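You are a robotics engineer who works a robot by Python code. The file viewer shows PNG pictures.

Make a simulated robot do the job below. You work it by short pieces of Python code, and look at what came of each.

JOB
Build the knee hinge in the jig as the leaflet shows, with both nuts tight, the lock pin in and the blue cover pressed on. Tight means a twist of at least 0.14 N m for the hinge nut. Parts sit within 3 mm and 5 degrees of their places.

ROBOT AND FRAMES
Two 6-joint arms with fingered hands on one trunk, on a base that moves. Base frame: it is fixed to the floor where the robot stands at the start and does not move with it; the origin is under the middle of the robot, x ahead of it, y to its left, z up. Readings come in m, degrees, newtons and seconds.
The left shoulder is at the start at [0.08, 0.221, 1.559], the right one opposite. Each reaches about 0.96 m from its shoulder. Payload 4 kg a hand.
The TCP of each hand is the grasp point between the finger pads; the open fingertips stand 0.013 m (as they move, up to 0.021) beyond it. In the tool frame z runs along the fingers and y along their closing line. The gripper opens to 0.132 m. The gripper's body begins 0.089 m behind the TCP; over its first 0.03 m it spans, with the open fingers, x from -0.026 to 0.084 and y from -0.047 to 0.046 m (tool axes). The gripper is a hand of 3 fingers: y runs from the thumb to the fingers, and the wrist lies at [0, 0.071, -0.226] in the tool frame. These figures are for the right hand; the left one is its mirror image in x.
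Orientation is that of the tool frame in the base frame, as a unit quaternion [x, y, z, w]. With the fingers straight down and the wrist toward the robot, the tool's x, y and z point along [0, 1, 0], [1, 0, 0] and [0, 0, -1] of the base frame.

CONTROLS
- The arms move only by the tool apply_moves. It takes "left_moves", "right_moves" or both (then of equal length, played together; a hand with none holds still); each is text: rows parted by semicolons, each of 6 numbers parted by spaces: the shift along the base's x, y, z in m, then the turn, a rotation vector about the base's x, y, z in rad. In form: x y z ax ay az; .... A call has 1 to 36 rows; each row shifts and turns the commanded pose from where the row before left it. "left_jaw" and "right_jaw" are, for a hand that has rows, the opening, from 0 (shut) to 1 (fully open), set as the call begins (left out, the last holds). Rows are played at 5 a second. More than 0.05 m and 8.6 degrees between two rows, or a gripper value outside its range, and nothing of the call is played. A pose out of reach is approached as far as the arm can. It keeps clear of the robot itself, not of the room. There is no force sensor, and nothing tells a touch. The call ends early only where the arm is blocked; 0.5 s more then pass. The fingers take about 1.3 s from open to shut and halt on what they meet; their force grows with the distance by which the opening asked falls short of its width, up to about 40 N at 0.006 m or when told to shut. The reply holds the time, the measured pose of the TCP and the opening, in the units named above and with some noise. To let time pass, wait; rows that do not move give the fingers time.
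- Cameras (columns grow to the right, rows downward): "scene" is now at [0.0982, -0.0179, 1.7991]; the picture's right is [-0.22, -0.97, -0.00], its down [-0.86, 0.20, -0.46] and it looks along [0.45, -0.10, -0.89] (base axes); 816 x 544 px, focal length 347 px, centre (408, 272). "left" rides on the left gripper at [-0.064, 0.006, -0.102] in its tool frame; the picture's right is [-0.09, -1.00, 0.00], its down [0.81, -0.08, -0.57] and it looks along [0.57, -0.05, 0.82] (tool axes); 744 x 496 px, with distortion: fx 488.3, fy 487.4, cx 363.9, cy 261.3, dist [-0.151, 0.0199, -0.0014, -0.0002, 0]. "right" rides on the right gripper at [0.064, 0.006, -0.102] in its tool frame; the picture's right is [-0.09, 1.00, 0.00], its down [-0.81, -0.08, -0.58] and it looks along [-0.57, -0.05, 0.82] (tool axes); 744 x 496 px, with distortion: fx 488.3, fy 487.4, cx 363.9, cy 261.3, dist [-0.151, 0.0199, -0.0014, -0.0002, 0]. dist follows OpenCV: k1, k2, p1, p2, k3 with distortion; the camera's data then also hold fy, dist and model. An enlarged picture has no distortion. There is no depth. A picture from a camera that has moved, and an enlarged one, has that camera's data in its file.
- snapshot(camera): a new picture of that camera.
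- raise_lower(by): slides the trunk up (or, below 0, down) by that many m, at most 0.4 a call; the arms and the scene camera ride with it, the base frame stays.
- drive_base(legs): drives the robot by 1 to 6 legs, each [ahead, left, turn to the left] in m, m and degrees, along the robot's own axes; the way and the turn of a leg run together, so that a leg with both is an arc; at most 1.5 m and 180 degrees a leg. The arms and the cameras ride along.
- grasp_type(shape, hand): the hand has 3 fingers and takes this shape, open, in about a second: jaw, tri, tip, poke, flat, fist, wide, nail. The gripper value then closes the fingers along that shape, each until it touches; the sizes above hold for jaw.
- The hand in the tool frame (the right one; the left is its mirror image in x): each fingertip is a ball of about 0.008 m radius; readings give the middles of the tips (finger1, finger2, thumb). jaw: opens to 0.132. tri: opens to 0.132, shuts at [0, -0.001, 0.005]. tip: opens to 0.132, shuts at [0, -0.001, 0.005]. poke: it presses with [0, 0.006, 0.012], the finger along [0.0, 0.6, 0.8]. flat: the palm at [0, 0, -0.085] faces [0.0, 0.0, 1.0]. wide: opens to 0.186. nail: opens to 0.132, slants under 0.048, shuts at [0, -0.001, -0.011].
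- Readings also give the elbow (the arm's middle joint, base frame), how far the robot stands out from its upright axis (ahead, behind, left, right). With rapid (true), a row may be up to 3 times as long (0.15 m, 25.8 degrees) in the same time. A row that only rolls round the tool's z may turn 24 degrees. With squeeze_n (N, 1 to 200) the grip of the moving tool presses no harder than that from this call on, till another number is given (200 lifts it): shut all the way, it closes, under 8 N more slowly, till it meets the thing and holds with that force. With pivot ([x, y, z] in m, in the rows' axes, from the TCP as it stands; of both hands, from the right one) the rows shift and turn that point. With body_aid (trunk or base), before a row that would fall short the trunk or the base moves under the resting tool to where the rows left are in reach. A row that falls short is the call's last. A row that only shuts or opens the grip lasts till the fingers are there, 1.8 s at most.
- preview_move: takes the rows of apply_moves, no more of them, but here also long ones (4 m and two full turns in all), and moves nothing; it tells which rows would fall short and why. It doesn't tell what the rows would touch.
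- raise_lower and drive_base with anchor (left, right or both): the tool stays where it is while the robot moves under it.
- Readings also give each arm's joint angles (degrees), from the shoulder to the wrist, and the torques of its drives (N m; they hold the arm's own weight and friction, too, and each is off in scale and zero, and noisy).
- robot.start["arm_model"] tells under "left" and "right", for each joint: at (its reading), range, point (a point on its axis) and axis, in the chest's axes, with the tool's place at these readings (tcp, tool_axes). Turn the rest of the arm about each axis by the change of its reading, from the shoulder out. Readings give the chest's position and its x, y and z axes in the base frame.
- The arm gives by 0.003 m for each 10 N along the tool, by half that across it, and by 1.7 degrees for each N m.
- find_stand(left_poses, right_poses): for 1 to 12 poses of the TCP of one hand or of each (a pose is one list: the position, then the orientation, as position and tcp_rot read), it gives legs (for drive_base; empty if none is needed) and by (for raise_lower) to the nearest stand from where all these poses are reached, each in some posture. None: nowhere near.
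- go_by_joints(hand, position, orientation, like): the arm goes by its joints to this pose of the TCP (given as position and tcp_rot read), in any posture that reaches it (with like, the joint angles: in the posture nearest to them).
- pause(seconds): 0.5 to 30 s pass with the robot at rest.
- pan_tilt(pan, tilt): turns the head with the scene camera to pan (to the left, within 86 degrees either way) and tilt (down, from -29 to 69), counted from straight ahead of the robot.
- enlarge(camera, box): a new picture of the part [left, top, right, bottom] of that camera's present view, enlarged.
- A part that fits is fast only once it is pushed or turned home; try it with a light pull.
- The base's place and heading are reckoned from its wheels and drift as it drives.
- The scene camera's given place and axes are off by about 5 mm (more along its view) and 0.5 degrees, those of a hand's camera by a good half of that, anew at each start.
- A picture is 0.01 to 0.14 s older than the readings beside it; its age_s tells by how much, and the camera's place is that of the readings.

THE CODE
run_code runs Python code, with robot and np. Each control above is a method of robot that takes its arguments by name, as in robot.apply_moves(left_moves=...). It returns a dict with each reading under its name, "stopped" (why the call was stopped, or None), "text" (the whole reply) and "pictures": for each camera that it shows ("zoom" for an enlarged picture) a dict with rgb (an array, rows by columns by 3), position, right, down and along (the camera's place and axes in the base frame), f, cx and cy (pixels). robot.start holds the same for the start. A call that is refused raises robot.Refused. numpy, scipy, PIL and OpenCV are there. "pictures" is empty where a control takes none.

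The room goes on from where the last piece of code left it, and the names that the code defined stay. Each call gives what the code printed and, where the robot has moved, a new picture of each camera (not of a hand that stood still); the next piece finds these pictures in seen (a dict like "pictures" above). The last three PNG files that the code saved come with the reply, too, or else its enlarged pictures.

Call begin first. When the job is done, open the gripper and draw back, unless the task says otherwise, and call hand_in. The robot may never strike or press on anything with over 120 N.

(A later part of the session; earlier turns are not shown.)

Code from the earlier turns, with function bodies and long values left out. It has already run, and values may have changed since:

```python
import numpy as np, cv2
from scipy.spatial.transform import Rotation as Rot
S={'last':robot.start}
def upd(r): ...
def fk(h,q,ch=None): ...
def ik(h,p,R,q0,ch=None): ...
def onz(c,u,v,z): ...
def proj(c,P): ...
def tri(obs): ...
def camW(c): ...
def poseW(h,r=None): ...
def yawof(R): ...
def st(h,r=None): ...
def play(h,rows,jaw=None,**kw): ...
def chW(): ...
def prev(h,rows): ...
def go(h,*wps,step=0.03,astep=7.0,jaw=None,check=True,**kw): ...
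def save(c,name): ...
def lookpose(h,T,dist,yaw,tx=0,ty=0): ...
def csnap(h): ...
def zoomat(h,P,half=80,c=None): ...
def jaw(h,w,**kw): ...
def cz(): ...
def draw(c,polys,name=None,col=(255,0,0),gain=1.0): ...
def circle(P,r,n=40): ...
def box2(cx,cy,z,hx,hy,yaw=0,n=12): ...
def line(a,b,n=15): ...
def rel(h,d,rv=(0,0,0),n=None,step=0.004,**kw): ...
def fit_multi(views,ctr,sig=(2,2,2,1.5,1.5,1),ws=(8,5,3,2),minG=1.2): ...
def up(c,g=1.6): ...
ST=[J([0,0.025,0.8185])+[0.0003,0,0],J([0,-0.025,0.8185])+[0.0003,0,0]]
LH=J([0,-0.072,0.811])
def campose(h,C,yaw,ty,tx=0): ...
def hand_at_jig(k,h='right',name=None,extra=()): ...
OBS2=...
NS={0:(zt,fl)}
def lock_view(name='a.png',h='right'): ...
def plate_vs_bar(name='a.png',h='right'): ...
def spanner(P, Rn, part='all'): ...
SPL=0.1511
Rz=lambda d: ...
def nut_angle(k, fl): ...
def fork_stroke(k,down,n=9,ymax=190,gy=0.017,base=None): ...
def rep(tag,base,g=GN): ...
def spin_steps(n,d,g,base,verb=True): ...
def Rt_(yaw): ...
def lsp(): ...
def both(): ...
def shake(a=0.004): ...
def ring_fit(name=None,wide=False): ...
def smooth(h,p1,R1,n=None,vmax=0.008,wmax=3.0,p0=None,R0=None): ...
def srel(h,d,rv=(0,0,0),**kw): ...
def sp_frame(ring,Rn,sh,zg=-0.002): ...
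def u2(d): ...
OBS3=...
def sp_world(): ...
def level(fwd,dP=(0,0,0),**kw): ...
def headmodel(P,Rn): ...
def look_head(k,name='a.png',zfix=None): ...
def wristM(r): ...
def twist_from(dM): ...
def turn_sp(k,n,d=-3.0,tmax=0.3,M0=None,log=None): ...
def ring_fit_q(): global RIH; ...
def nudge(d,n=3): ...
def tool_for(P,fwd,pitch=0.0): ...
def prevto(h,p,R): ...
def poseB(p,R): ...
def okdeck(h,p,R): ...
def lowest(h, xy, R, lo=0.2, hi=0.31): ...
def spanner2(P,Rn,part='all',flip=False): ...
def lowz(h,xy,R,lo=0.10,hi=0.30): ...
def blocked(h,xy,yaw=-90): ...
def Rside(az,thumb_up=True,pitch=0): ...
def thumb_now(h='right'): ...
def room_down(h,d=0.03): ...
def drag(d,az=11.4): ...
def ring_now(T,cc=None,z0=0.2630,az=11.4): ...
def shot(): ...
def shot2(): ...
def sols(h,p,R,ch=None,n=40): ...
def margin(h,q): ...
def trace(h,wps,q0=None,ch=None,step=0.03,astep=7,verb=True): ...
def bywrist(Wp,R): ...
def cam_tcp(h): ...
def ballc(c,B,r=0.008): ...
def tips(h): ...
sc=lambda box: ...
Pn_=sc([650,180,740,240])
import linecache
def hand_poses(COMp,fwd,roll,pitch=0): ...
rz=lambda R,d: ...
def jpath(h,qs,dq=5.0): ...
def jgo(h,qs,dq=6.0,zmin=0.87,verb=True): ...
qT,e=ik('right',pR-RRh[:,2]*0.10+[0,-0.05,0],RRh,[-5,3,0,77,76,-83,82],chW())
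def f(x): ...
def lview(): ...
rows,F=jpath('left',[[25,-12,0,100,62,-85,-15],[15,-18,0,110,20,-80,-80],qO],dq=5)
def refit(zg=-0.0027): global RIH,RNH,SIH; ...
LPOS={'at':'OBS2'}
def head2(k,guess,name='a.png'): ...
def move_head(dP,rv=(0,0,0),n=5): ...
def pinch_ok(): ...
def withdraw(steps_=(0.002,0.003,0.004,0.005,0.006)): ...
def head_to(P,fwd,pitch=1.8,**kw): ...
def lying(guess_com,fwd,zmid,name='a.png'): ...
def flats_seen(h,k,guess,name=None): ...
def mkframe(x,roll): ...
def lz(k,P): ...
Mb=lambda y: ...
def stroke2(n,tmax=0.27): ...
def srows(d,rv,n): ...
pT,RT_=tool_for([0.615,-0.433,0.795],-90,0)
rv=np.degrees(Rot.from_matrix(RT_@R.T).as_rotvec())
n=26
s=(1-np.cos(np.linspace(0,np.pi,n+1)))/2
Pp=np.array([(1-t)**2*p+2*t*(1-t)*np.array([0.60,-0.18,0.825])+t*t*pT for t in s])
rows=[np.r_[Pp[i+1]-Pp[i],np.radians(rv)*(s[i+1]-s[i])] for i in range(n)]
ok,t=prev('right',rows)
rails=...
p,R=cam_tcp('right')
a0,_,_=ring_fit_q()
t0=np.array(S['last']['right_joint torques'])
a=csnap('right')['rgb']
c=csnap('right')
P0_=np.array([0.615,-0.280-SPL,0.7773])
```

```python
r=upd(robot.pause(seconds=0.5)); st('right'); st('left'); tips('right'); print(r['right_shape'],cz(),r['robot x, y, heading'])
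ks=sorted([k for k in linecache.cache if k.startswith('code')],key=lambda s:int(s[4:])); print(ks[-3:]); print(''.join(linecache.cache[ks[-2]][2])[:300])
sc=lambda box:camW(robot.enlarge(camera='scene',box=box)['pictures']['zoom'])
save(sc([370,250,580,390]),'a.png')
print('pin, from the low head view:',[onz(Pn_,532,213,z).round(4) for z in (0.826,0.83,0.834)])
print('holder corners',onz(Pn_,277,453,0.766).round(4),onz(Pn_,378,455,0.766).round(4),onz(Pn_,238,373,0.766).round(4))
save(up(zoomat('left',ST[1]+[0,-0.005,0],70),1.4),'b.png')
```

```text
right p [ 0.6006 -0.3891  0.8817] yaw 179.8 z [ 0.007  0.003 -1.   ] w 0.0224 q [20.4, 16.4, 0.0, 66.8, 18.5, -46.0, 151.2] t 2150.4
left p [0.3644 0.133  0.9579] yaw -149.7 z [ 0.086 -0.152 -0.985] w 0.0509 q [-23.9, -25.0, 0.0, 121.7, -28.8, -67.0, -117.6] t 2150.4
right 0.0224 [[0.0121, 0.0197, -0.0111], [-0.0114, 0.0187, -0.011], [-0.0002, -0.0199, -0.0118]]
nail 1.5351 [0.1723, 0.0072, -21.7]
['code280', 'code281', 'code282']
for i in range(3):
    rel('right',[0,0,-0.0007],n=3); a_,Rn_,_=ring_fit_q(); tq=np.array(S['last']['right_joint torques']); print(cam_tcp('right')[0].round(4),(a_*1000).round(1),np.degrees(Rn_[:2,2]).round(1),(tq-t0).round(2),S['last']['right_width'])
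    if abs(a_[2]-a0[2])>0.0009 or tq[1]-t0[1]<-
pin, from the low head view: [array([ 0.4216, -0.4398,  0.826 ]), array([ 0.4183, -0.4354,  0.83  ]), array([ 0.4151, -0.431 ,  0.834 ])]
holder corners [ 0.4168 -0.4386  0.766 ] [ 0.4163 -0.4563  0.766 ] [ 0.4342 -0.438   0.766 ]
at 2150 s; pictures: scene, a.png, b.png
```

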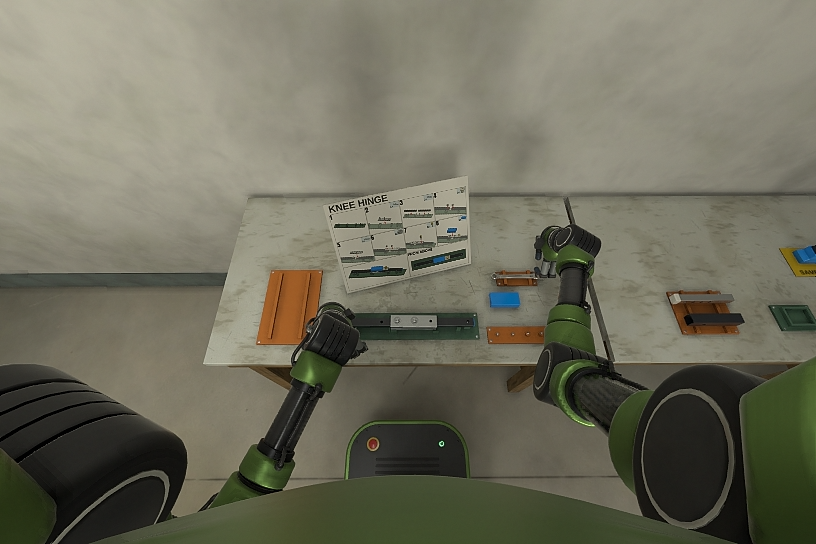

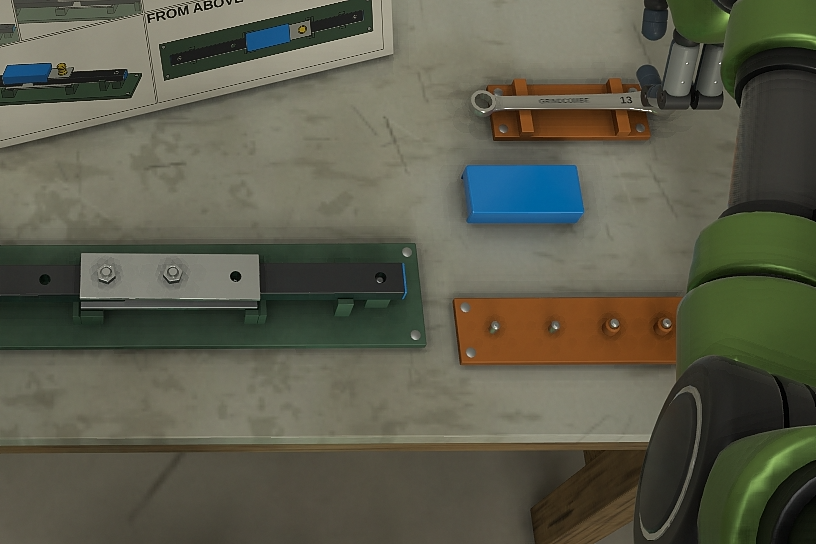

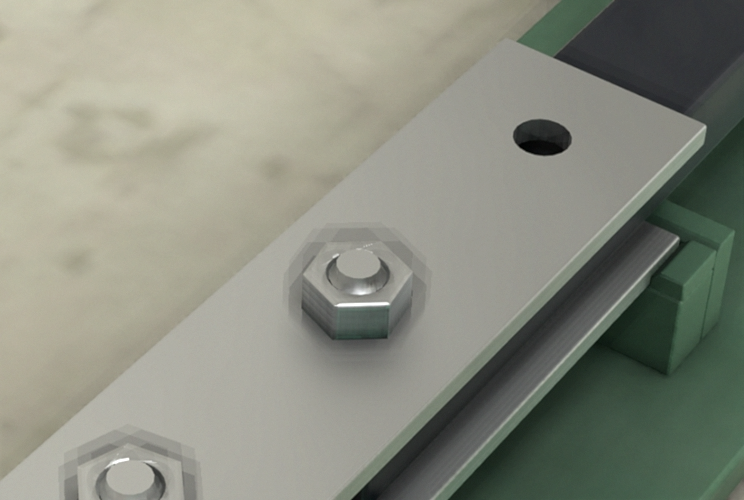

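```python
upd(robot.grasp_type(shape='jaw',hand='right')); jaw('right',0.07,squeeze_n=10)
PINg=np.array([0.4255,-0.4470,0.815]); PV=[]
for yaw,ty,d in ((-150,0,0.19),(-90,0,0.19),(-90,-22,0.17)):
    p_,R_=lookpose('right',PINg,d,yaw,0,ty); print(p_.round(3))
    if p_[2]<0.85: p_[2]=0.85
    go('right',(p_,R_),step=0.02); 
    if not S['ok']: continue
    upd(robot.pause(seconds=0.6)); c=csnap('right'); z=zoomat('right',PINg-[0,0,0.005],100,c); PV.append((c,z))
save(np.hstack([z['rgb'] for c,z in PV[:2]]),'a.png'); save(PV[-1][1],'b.png'); print(len(PV))
```

```text
[ 0.444 -0.488  0.869]
[ 0.47  -0.451  0.869]
[ 0.47  -0.45   0.837]
NOT MOVED (from row 0): right hand would fall short: row 4 (row 4: the arm is stretched; short by 0.004 m and 4.0 degrees; the last pose is in reach with the trunk moved by -0.05 m; with body_aid the robot looks for a place from which the rows are in reach)
right fingertips at the last pose, as now bent (base frame): [[0.44, -0.628, 0.84], [0.419, -0.619, 0.849], [0.461, -0.543, 0.845]]
2
at 2159 s; pictures: scene, right, a.png, b.png
```

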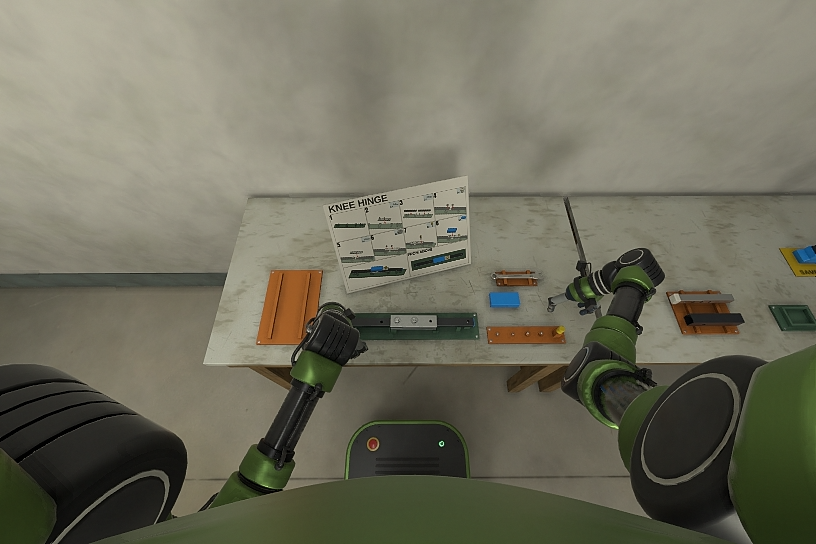

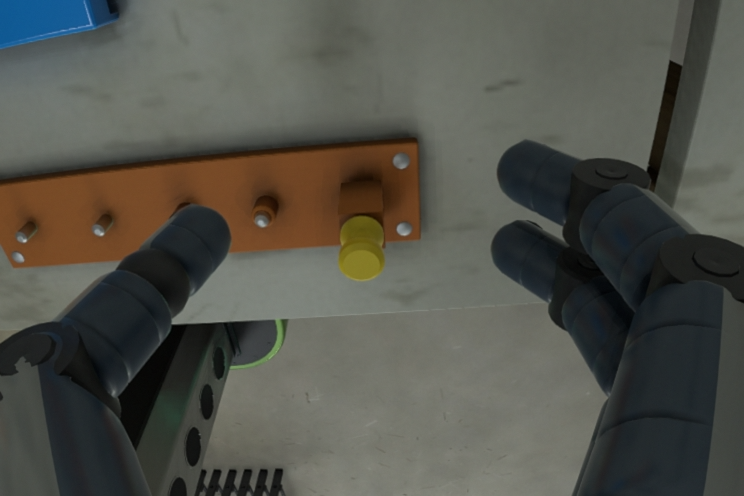

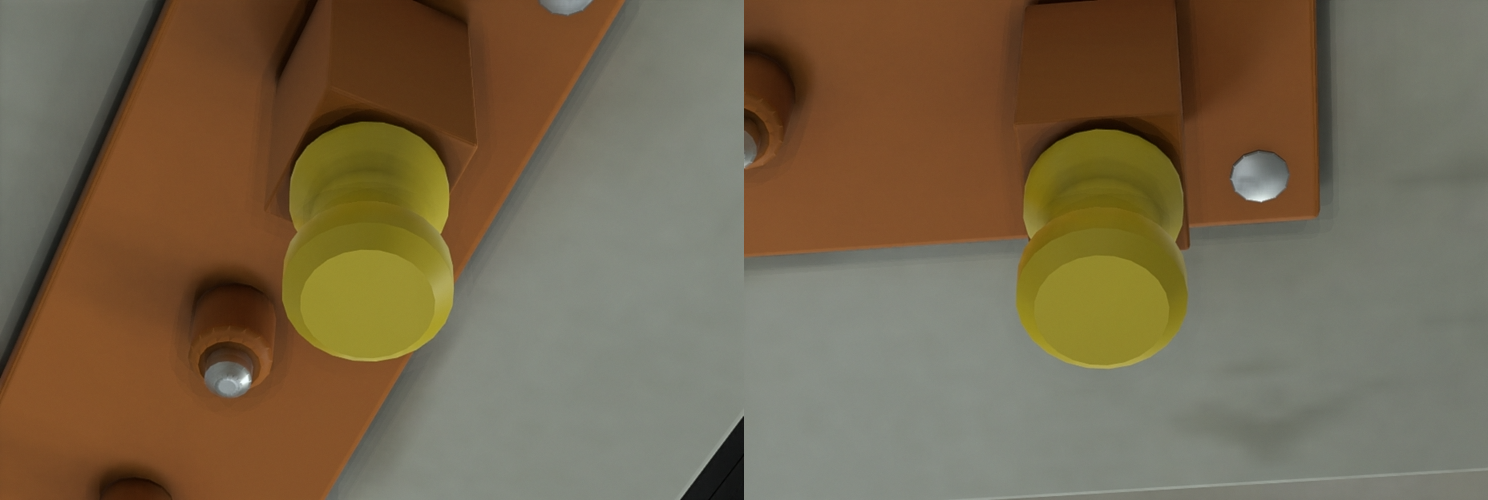

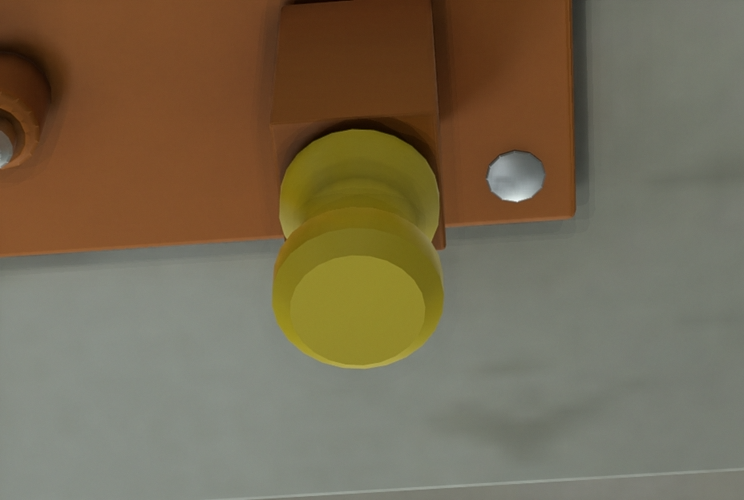

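```python
z1,z2=PV[0][1],PV[1][1]
KT,e=tri([(z1,367,303),(z2,357,310)]); print('knob top',KT,e)
HC,e=tri([(z1,328,88),(z2,437,111)]); print('holder corner',HC,e)
print('with the low head view',tri([(z1,367,303),(z2,357,310),(Pn_,532,213)]))
D=np.linalg.norm(KT-z2['position']); print('top dia',134/z2['f']*D,'flange dia',171/z2['f']*(D+0.003),'lower',160/z2['f']*(D+0.018))
def knob(T,prof=((0,0.0062),(-0.0028,0.008),(-0.0205,0.0083))): return [circle(np.array(T)+[0,0,dz],r_,40) for dz,r_ in prof]
zs_=dict(Pn_); d=proj(Pn_,KT)-[532,213]; zs_['cx']=zs_['cx']-d[0]; zs_['cy']=zs_['cy']-d[1]
pr=((0,0.0062),(-0.0028,0.008),(-0.0115,0.0055),(-0.0205,0.0083))
save(np.hstack([draw(z1,knob(KT,pr),gain=1.3),draw(z2,knob(KT,pr),gain=1.3)]),'a.png'); draw(zs_,knob(KT,pr),'b.png',gain=1.2)
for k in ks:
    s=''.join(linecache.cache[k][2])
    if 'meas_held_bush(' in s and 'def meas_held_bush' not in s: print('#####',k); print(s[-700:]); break
```

```text
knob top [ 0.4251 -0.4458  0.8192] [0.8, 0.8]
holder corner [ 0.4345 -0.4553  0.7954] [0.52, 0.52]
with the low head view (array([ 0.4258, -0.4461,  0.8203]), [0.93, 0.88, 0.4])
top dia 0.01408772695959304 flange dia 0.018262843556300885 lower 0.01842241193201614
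at 2159 s; pictures: a.png, b.png
```

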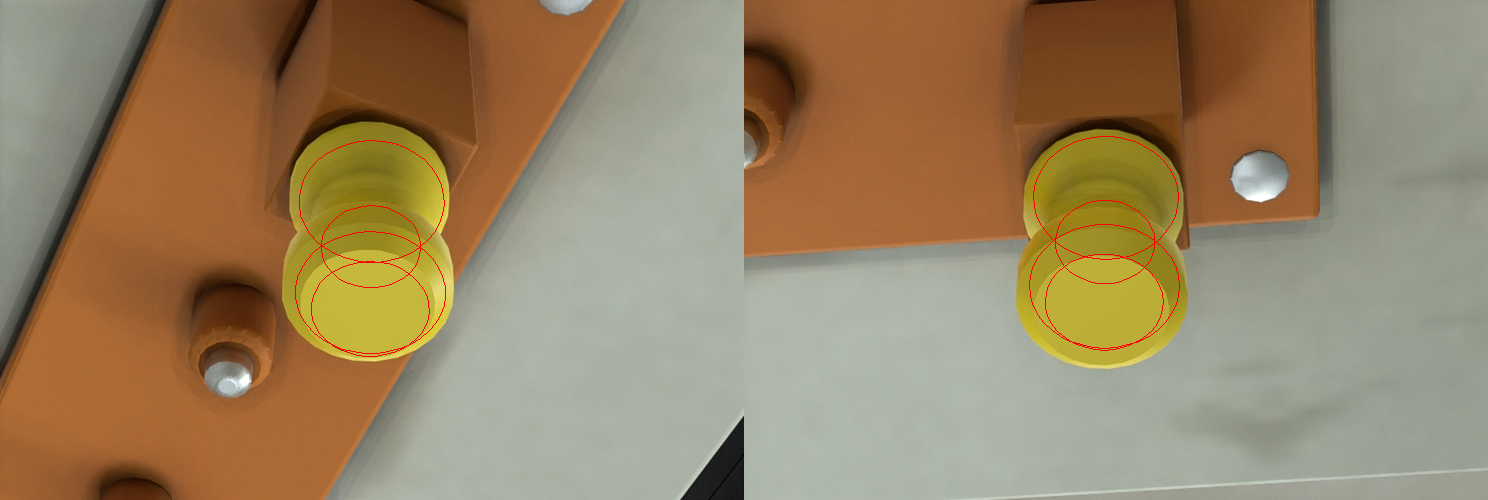

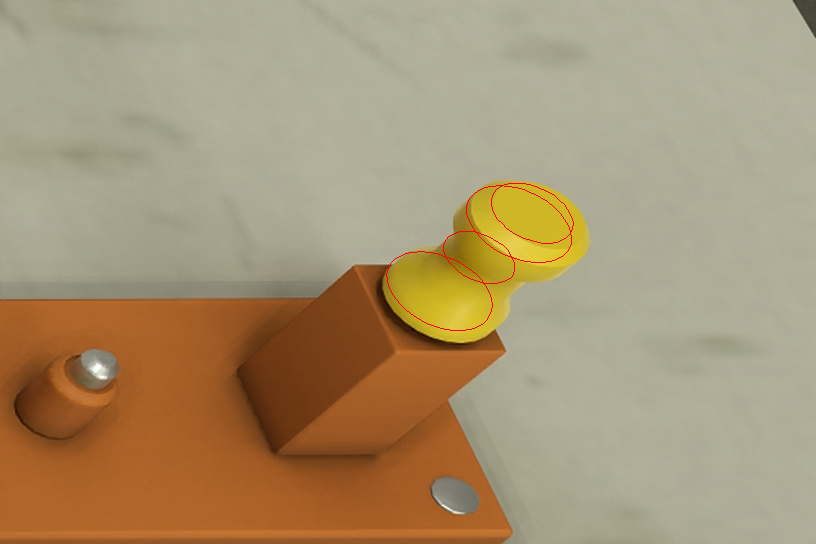

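```python
def lock_check2(yaw=-100,name='a.png'):
    P_,R_=campose('right',LH+[0,0,0.17],yaw,18); print(P_.round(3)); go('right',(P_+[0,0,0.03],R_),(P_,R_),step=0.025)
    if not S['ok']: return
    for i in range(2):
        upd(robot.pause(seconds=0.5)); c=csnap('right'); z=zoomat('right',LH,62,c); m=[circle(LH,0.0043,60)]; x,tf,info=fit_multi([(z,m)],LH,sig=(2,2,0.01,0.01,0.01,0.01),ws=(16,10,7,5,3,2))
        e=LH+x[:3]-c['position']
        if np.hypot(*e[:2])<0.0009: break
        rel('right',[e[0],e[1],0],n=3)
    return lock_view(name)
go('right',([0.47,-0.40,0.91],-95),step=0.02)
z,top=lock_check2()
NS[1]=(0.8172,flats_seen('right',1,7)); NS[0]=(0.8172,flats_seen('right',0,39))
```

```text
[ 0.427 -0.057  0.863]
top hole [ 0.4565 -0.0707  0.811 ] 0.66 cam [0.0006 0.0005 0.17  ]
nut 1 flats 8.6 score 59 [ 1.4 -0.2]
nut 0 flats 40.4 score 48 [ 1.7 -0.6]
at 2168 s; pictures: scene, right, a.png
```

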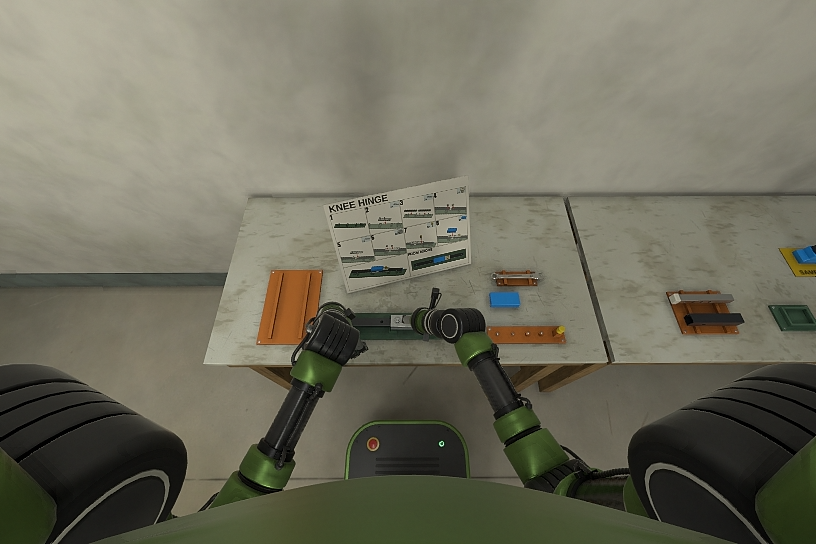

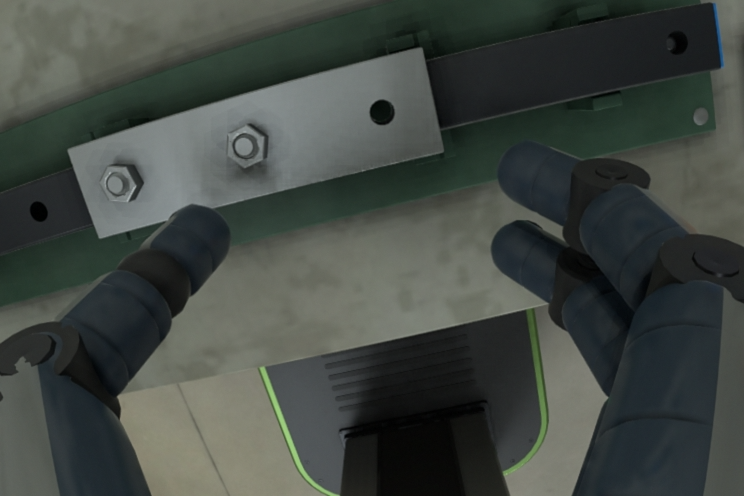

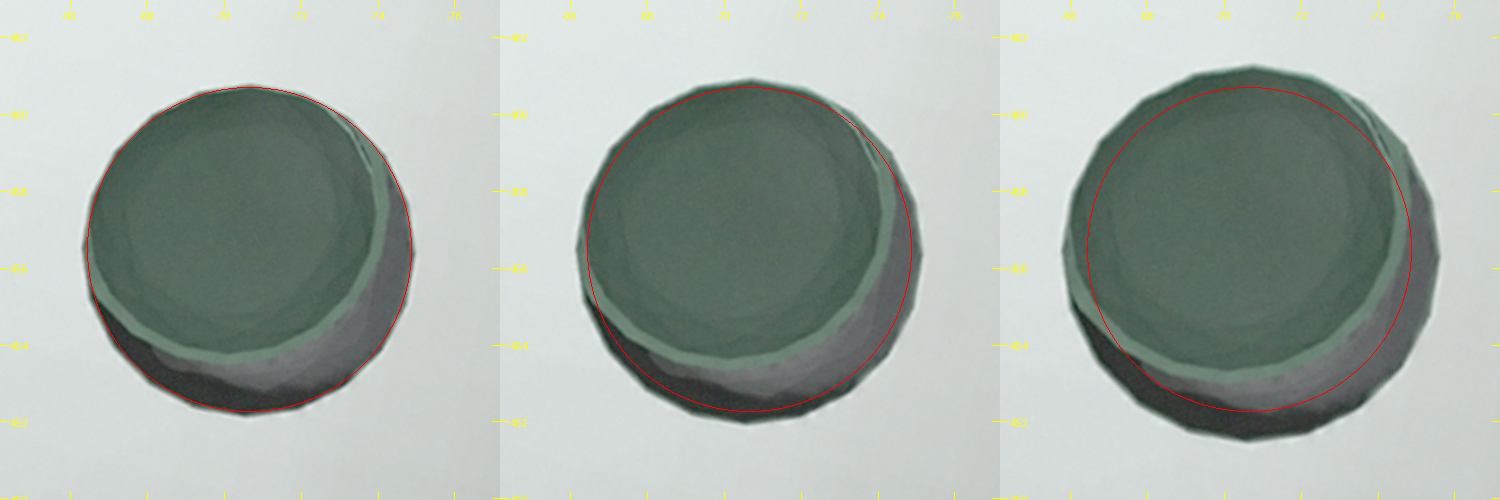

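```python
import inspect
st('right'); st('left')
print(OBS2, OBS3)
```

```text
right p [ 0.4286 -0.0591  0.8631] yaw -99.9 z [ 0.305 -0.051 -0.951] w 0.0693 q [-21.7, -13.1, 0.0, 95.4, 33.3, -51.0, 100.6] t 2168.0
left p [0.3651 0.1316 0.9585] yaw -149.7 z [ 0.088 -0.155 -0.984] w 0.0509 q [-23.8, -24.9, 0.0, 121.6, -28.7, -67.0, -117.7] t 2168.0
(array([0.3311, 0.1689, 0.8738]), array([[ 0.452 , -0.8192,  0.3531],
       [-0.6455, -0.5736, -0.5043],
       [ 0.6157,  0.    , -0.788 ]])) (array([0.3643, 0.1311, 0.959 ]), array([[ 0.4924, -0.866 ,  0.0868],
       [-0.8529, -0.5   , -0.1504],
       [ 0.1736,  0.    , -0.9848]]))
at 2168 s; pictures: none, as the robot has not moved
```

```python
z,top=lock_view('a.png')
c=csnap('right'); save(c['rgb'],'b.png')
```

```text
top hole [ 0.4565 -0.0707  0.811 ] 0.78 cam [0.0006 0.0004 0.17  ]
at 2169 s; pictures: scene, a.png, b.png
```

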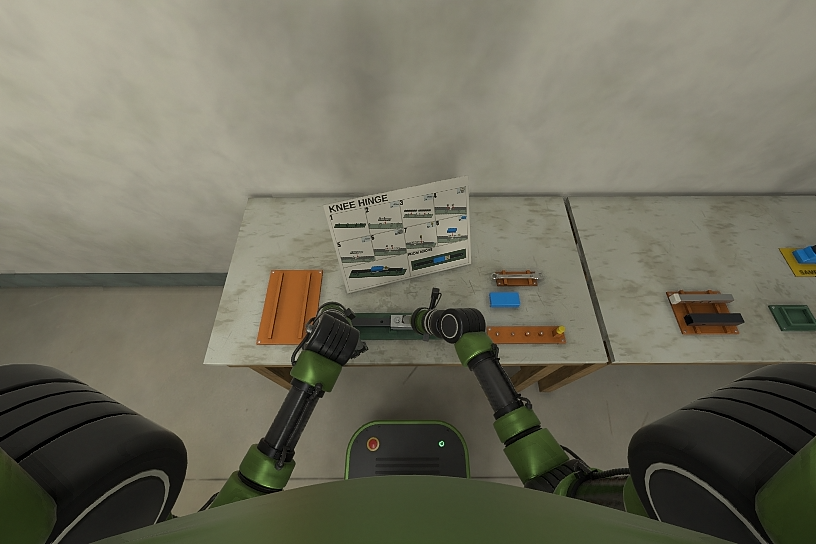

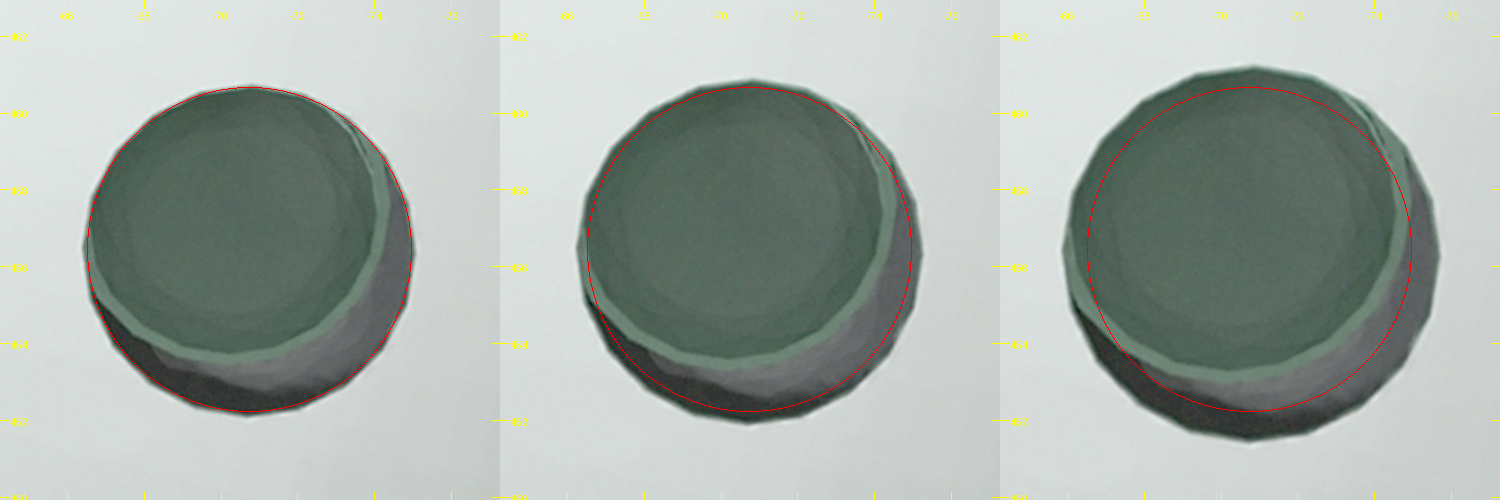

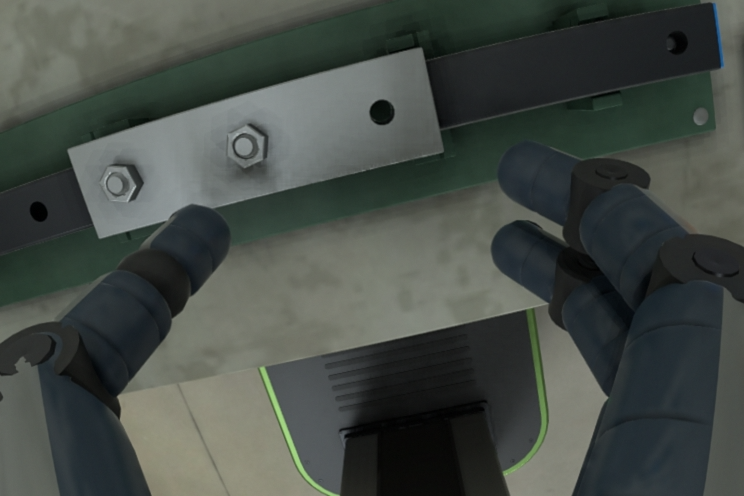

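```python
print(qT)
go('right',(np.array([0.43,-0.075,0.93]),-100))
jaw('right',0.05,squeeze_n=30)
st('right')
jgo('right',[[-5,-15,0,105,35,-85,70],[-8,-8,0,100,0,-85,0],qT])
st('right'); print(cz())
```

```text
[   6.8909    6.9574    0.       85.2848   70.0427 -105.0053   86.9418]
right p [ 0.4296 -0.0743  0.9308] yaw -99.9 z [-0.     0.002 -1.   ] w 0.049 q [-13.0, -5.6, 0.0, 101.6, 37.2, -80.4, 111.4] t 2171.2
rows 34 min z 0.902 max X 0.521 Y -0.163 -0.073
right p [ 0.4783 -0.102   0.9832] yaw -82.1 z [-0.07   0.497 -0.865] w 0.0494 q [7.0, 6.8, 0.0, 85.6, 70.0, -105.1, 87.0] t 2179.8
1.5353
at 2180 s; pictures: scene, right
```

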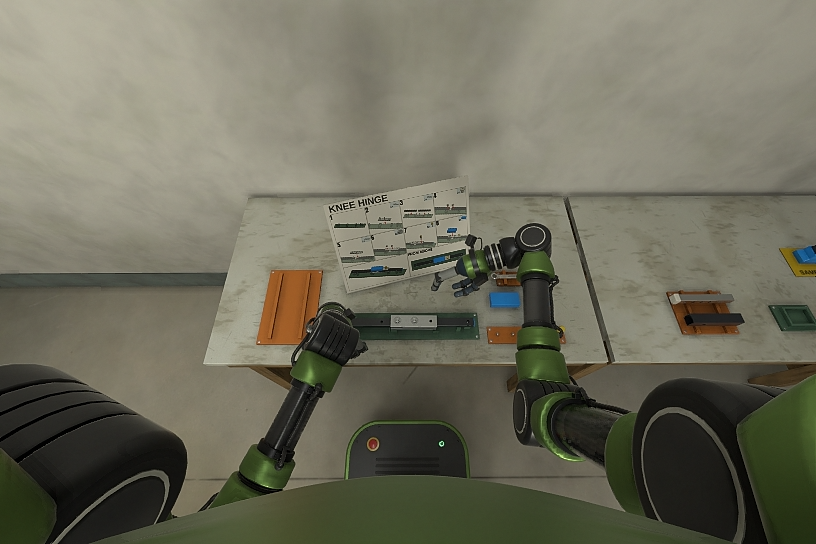

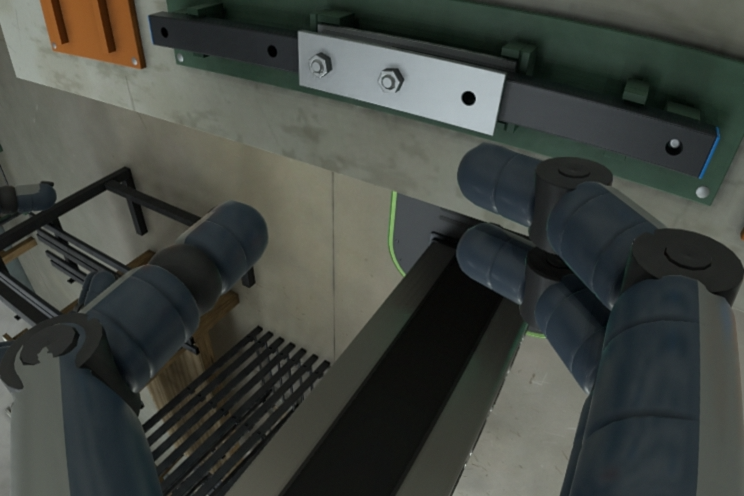

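```python
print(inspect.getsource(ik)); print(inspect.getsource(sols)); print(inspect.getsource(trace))
qT=np.array([-39,3,0,90,-38,-71,-143.])
p_,R_=fk('right',qT,chW()); print(p_,yawof(R_),R_[:,2])
rows,F=jpath('right',[[-8,-8,0,100,0,-85,0],qT],6)
for f in F[::3]: print(f[0].round(3),round(yawof(f[1])),f[1][:,2].round(2))
```

```text
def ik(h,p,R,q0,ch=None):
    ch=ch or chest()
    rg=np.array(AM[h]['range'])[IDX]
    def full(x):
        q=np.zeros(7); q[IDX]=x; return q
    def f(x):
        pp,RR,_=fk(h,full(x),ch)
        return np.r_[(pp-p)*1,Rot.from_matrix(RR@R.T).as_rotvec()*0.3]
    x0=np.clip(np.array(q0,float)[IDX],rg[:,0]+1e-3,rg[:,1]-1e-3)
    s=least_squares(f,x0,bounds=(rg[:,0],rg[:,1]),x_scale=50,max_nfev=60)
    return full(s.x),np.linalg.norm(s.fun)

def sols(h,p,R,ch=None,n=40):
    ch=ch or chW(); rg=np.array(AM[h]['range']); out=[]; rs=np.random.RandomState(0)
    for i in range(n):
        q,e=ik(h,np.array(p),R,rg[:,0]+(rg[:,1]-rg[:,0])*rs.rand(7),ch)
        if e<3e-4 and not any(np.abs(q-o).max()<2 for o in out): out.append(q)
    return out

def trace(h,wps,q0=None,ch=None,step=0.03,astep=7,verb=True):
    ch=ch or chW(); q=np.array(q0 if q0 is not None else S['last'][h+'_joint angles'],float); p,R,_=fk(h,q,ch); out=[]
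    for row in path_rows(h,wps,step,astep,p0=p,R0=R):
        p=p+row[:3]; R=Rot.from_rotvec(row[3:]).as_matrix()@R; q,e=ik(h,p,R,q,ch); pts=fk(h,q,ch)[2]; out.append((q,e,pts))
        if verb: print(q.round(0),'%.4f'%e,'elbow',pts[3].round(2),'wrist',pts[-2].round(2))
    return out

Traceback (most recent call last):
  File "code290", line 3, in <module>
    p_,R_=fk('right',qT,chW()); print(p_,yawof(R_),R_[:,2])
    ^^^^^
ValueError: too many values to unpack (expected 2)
at 2180 s; pictures: none, as the robot has not moved
```

```python
p_,R_,_=fk('right',qT,chW()); print(p_,yawof(R_),R_[:,2])
rows,F=jpath('right',[[-8,-8,0,100,0,-85,0],qT],6)
for f in F[::3]: print(f[0].round(3),round(yawof(f[1])),f[1][:,2].round(2),'wrist',f[2][-2].round(2),'elbow',f[2][3].round(2))
```

```text
[ 0.4638 -0.0359  0.929 ] -179.18691966182695 [ 0.0081 -0.3087 -0.9511]
[ 0.477 -0.1    0.985] -82 [-0.07  0.49 -0.87] wrist [ 0.5  -0.27  1.14] elbow [ 0.16 -0.23  1.17]
[ 0.491 -0.114  0.946] -70 [ 0.14  0.31 -0.94] wrist [ 0.48 -0.25  1.14] elbow [ 0.14 -0.22  1.16]
[ 0.504 -0.132  0.924] -58 [ 0.34  0.15 -0.93] wrist [ 0.47 -0.23  1.14] elbow [ 0.12 -0.22  1.16]
[ 0.515 -0.147  0.917] -44 [ 0.52  0.06 -0.85] wrist [ 0.45 -0.21  1.13] elbow [ 0.1  -0.22  1.16]
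[ 0.521 -0.156  0.92 ] -24 [ 0.65  0.05 -0.76] wrist [ 0.43 -0.19  1.13] elbow [ 0.08 -0.22  1.16]
[ 0.52  -0.159  0.928] 8 [ 0.73  0.1  -0.68] wrist [ 0.4  -0.17  1.13] elbow [ 0.06 -0.22  1.16]
[ 0.524 -0.116  0.93 ] 37 [ 0.68  0.28 -0.68] wrist [ 0.41 -0.15  1.13] elbow [ 0.07 -0.22  1.16]
[ 0.517 -0.078  0.928] 64 [ 0.57  0.42 -0.71] wrist [ 0.41 -0.13  1.13] elbow [ 0.08 -0.22  1.16]
[ 0.503 -0.048  0.923] 88 [ 0.4   0.49 -0.77] wrist [ 0.41 -0.1   1.14] elbow [ 0.09 -0.21  1.16]
[ 0.485 -0.029  0.916] 108 [ 0.23  0.47 -0.85] wrist [ 0.41 -0.07  1.14] elbow [ 0.1  -0.21  1.16]
[ 0.469 -0.021  0.91 ] 126 [ 0.07  0.36 -0.93] wrist [ 0.41 -0.05  1.14] elbow [ 0.11 -0.2   1.16]
[ 0.458 -0.023  0.909] 145 [-0.02  0.17 -0.98] wrist [ 0.41 -0.02  1.14] elbow [ 0.11 -0.2   1.16]
[ 0.457 -0.029  0.914] 163 [-0.05 -0.06 -1.  ] wrist [0.4  0.01 1.14] elbow [ 0.12 -0.19  1.16]
[ 0.464 -0.036  0.929] -179 [ 0.01 -0.31 -0.95] wrist [0.39 0.03 1.14] elbow [ 0.12 -0.18  1.16]
at 2180 s; pictures: none, as the robot has not moved
```

```python
go('left',OBS2); LPOS['at']='OBS2' if isinstance(LPOS['at'],str) else LPOS['at']; print(LPOS)
jgo('right',[[-8,-8,0,100,0,-85,0],qT]); st('right')
if S['ok']:
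    go('right',(np.array([0.456,-0.054,0.85]),180)); st('right')
    pt,Rt,c=hand_at_jig(1,name='b.png'); print(pt,yawof(Rt),Rt[:,2]); tips('right')
    d0=plate_vs_bar()
```

```text
{'at': 'OBS2'}
rows 39 min z 0.909 max X 0.524 Y -0.158 -0.021
right p [ 0.4659 -0.0357  0.9278] yaw -179.4 z [ 0.005 -0.311 -0.951] w 0.0494 q [-39.2, 3.1, 0.0, 89.8, -38.2, -71.2, -142.7] t 2191.0
right p [ 0.4547 -0.0545  0.85  ] yaw -179.9 z [ 0.006  0.001 -1.   ] w 0.0494 q [-28.9, -4.0, 0.0, 86.5, -24.4, -48.4, -140.6] t 2192.2
 cam fix mm [-0.08  0.8   0.33] deg [-0.02 -0.2  -0.07] 331 0.73
[ 0.4564 -0.0541  0.8504] -179.87445372145328 [ 0.0016  0.0029 -1.    ]
right 0.0494 [[0.0121, 0.0326, 0.0054], [-0.0126, 0.0333, 0.0047], [-0.0001, -0.0342, 0.0044]]
hole - bar mm -1.22, by edges -1.19, plate yaw -0.75 1.0 1.0 0.98 48
at 2193 s; pictures: scene, right, left, b.png, a.png
```

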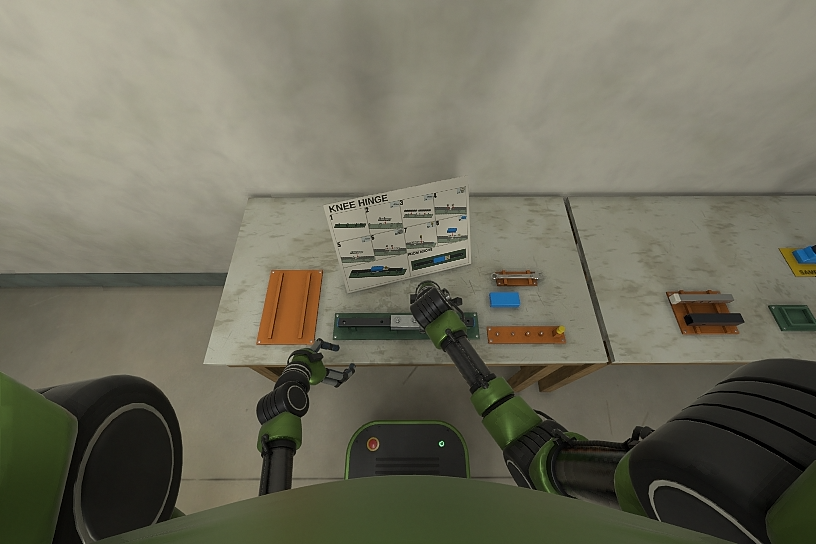

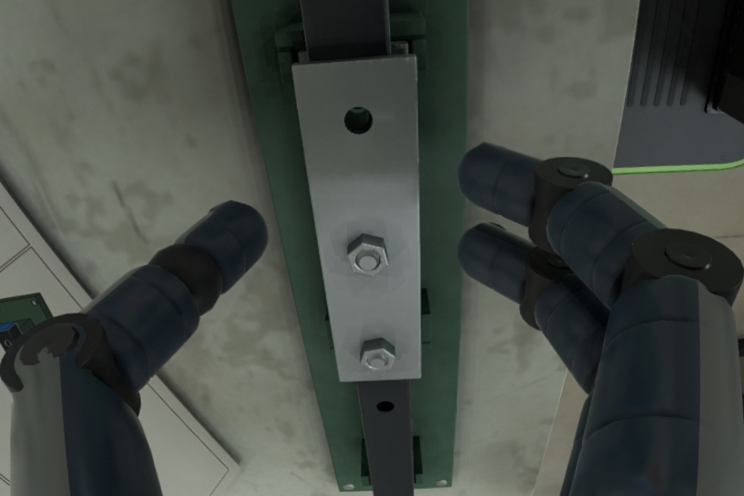

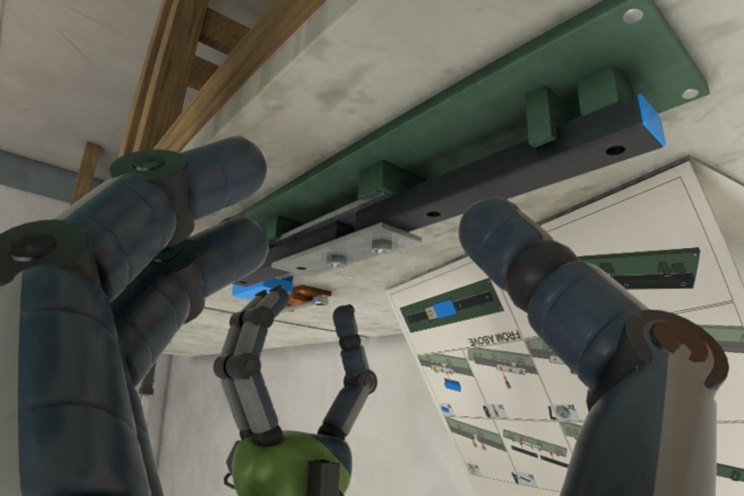

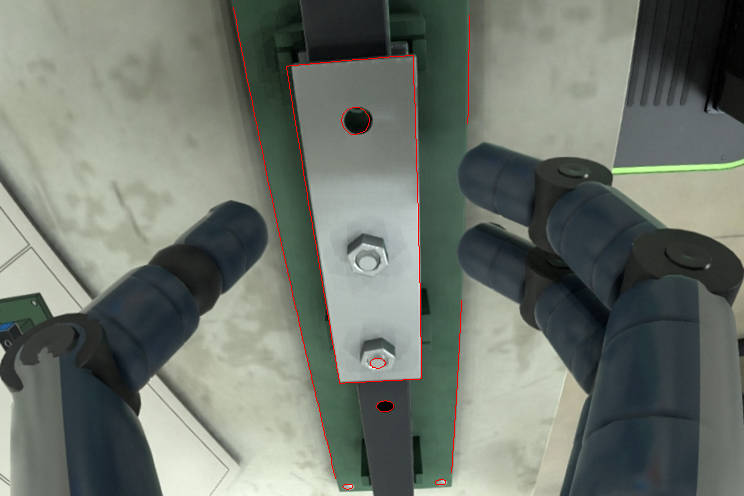

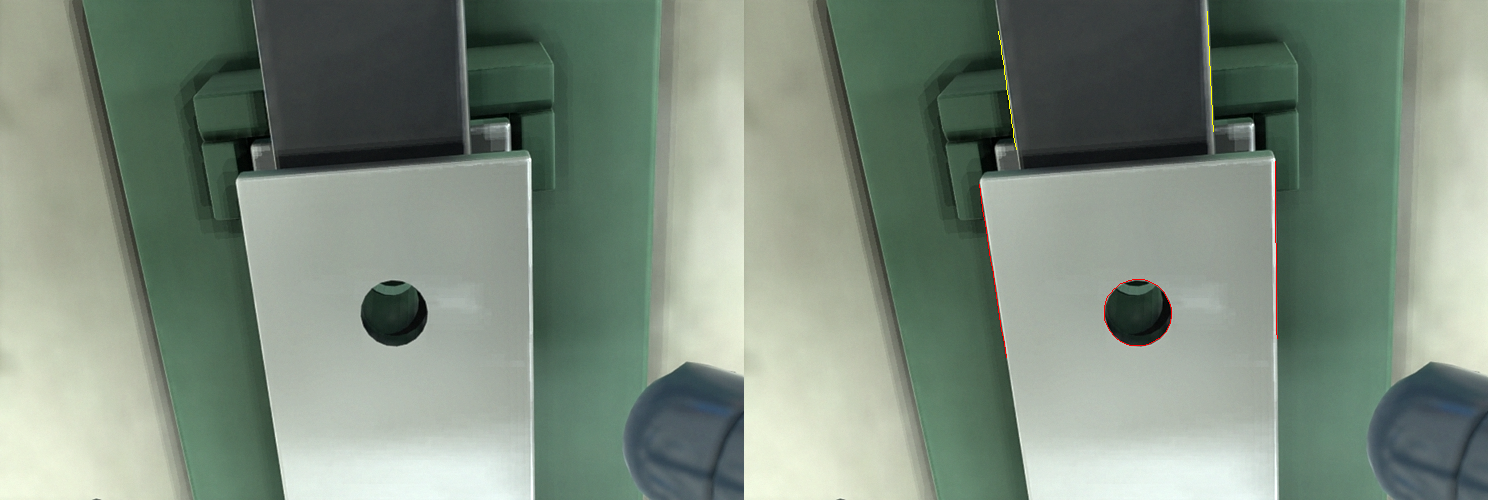

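```python
rel('right',np.array([0.4565,-0.058,0.8148])-pt,n=10)
pt,Rt,c=hand_at_jig(1); print(pt)
def tq(h='right',n=3):
    T=[]
    for i in range(n): T.append(upd(robot.pause(seconds=0.5))[h+'_joint torques'])
    return np.mean(T,0)
rel('right',[0.0045,0,0],n=4); T0=tq(); print(T0.round(2)); plate_vs_bar('b.png'); tips('right')
for i in range(3):
    rel('right',[0.0007,0,0],n=2); T=tq(n=2); print(poseW('right')[0],(T-T0).round(2)); d=plate_vs_bar(); tips('right')
    if d>-0.0006: break
```

```text
cam fix mm [-0.74 -0.69 -1.14] deg [ 0.09 -0.15 -0.46] 268 0.78
[ 0.4571 -0.0582  0.8143]
[-0.76  7.31 -0.62  8.4  -0.1   0.11  0.06]
hole - bar mm -1.23, by edges -1.19, plate yaw -0.80 1.0 1.0 1.0 48
right 0.0494 [[0.0121, 0.0326, 0.0054], [-0.0126, 0.0333, 0.0047], [-0.0001, -0.0342, 0.0044]]
[ 0.4591 -0.0594  0.8135] [-0.07  0.11  0.24 -0.09 -0.03  0.01  0.  ]
hole - bar mm -1.18, by edges -1.17, plate yaw -0.85 1.0 0.94 1.0 48
right 0.0494 [[0.0121, 0.0326, 0.0054], [-0.0126, 0.0333, 0.0047], [-0.0001, -0.0342, 0.0044]]
[ 0.4613 -0.0607  0.8132] [-0.    0.27  0.07 -0.2  -0.03  0.    0.05]
hole - bar mm -1.16, by edges -1.14, plate yaw -0.97 1.0 0.83 0.98 48
right 0.0494 [[0.0121, 0.0326, 0.0054], [-0.0126, 0.0333, 0.0047], [-0.0001, -0.0342, 0.0044]]
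[ 0.4622 -0.0588  0.8147] [ 0.11  0.2   0.21  0.13 -0.04  0.   -0.01]
hole - bar mm -1.21, by edges -1.18, plate yaw -0.92 1.0 0.77 0.98 48
right 0.0494 [[0.0121, 0.0326, 0.0054], [-0.0126, 0.0333, 0.0047], [-0.0001, -0.0342, 0.0044]]
at 2206 s; pictures: scene, right, b.png, a.png
```

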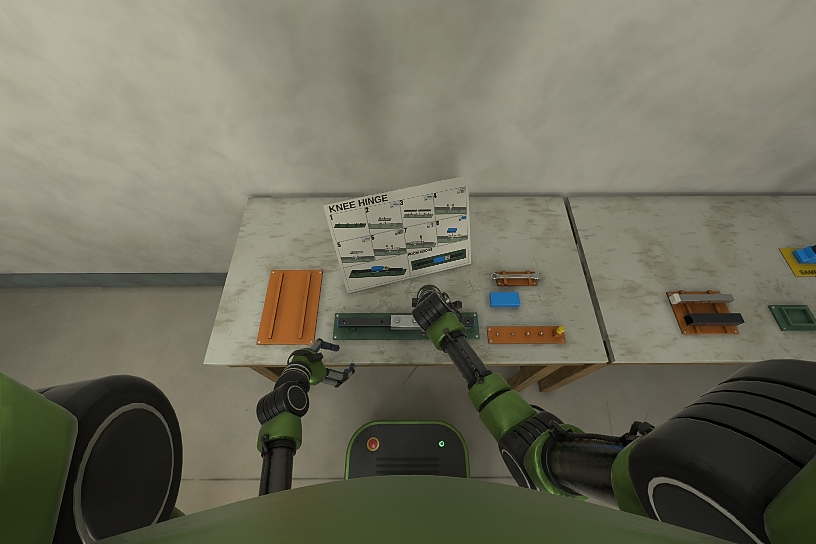

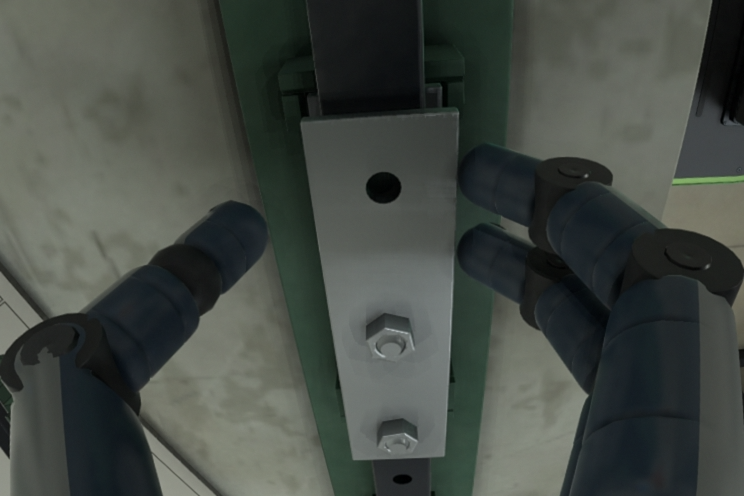

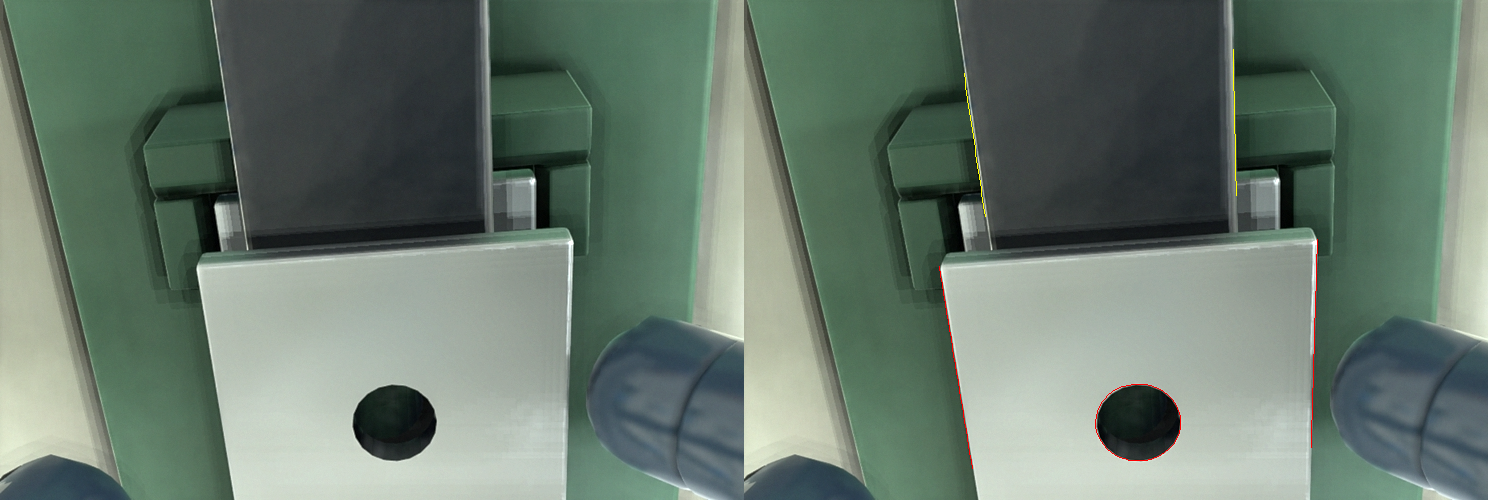

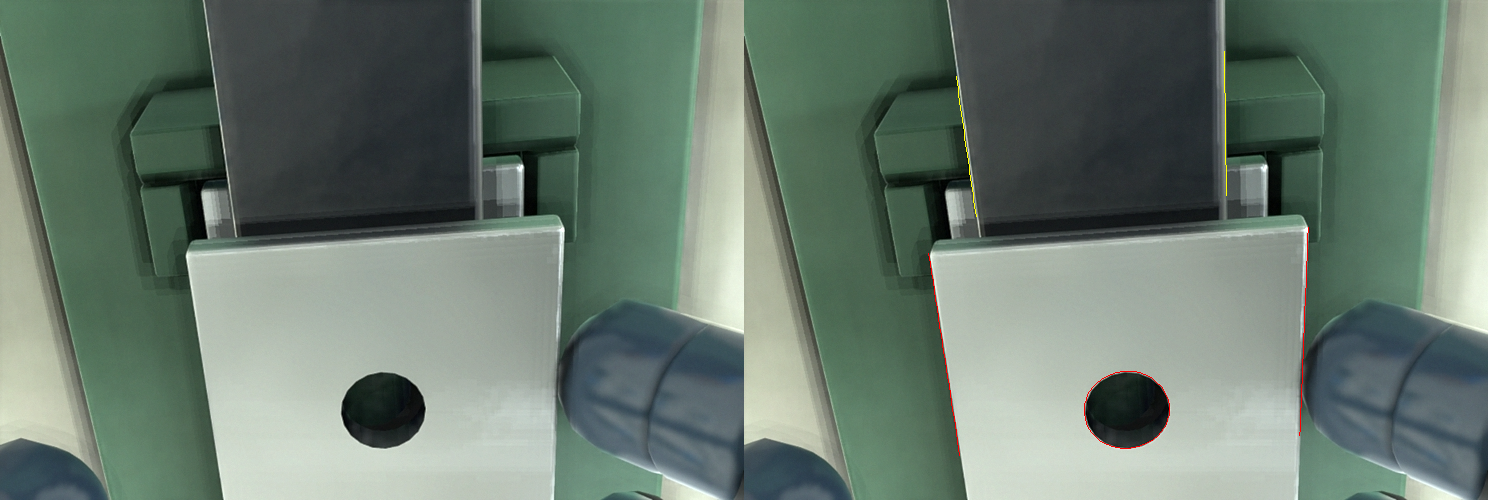

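```python
for i in range(5):
    rel('right',[0.0005,0,0],n=2); T=tq(n=2); print(poseW('right')[0],(T-T0).round(2)); d=plate_vs_bar(); tips('right')
    if d>-0.0006 or abs((T-T0)[1])>6: break
```

```text
[ 0.4626 -0.0593  0.8144] [ 0.07  0.53  0.17 -0.11 -0.    0.06  0.02]
hole - bar mm -1.16, by edges -1.14, plate yaw -0.87 1.0 0.77 1.0 48
right 0.0494 [[0.0121, 0.0326, 0.0054], [-0.0126, 0.0333, 0.0047], [-0.0001, -0.0342, 0.0044]]
[ 0.4626 -0.0593  0.8144] [ 0.08  0.41  0.03  0.09 -0.02  0.04  0.04]
hole - bar mm -1.15, by edges -1.13, plate yaw -0.87 1.0 0.77 1.0 48
right 0.0494 [[0.0121, 0.0326, 0.0054], [-0.0126, 0.0333, 0.0047], [-0.0001, -0.0342, 0.0044]]
[ 0.4634 -0.0592  0.8141] [-0.02  0.68  0.12  0.03 -0.04  0.07  0.01]
hole - bar mm -1.13, by edges -1.11, plate yaw -0.81 1.0 0.85 1.0 48
right 0.05 [[0.0121, 0.0326, 0.0054], [-0.0126, 0.0333, 0.0047], [-0.0001, -0.0342, 0.0044]]
[ 0.4654 -0.0596  0.8138] [ 0.11  1.14  0.11  0.05 -0.07  0.17  0.02]
hole - bar mm -1.17, by edges -1.14, plate yaw -0.96 1.0 0.83 1.0 48
right 0.0493 [[0.0111, 0.0329, 0.0057], [-0.0123, 0.0326, 0.005], [-0.0001, -0.0342, 0.0044]]
[ 0.4657 -0.0594  0.814 ] [ 0.37  1.72  0.12  0.58 -0.12  0.26  0.03]
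hole - bar mm -1.28, by edges -1.29, plate yaw -0.72 1.0 0.85 0.98 48
right 0.05 [[0.0111, 0.0329, 0.0057], [-0.0123, 0.0326, 0.005], [-0.0001, -0.0342, 0.0044]]
at 2217 s; pictures: scene, a.png
```

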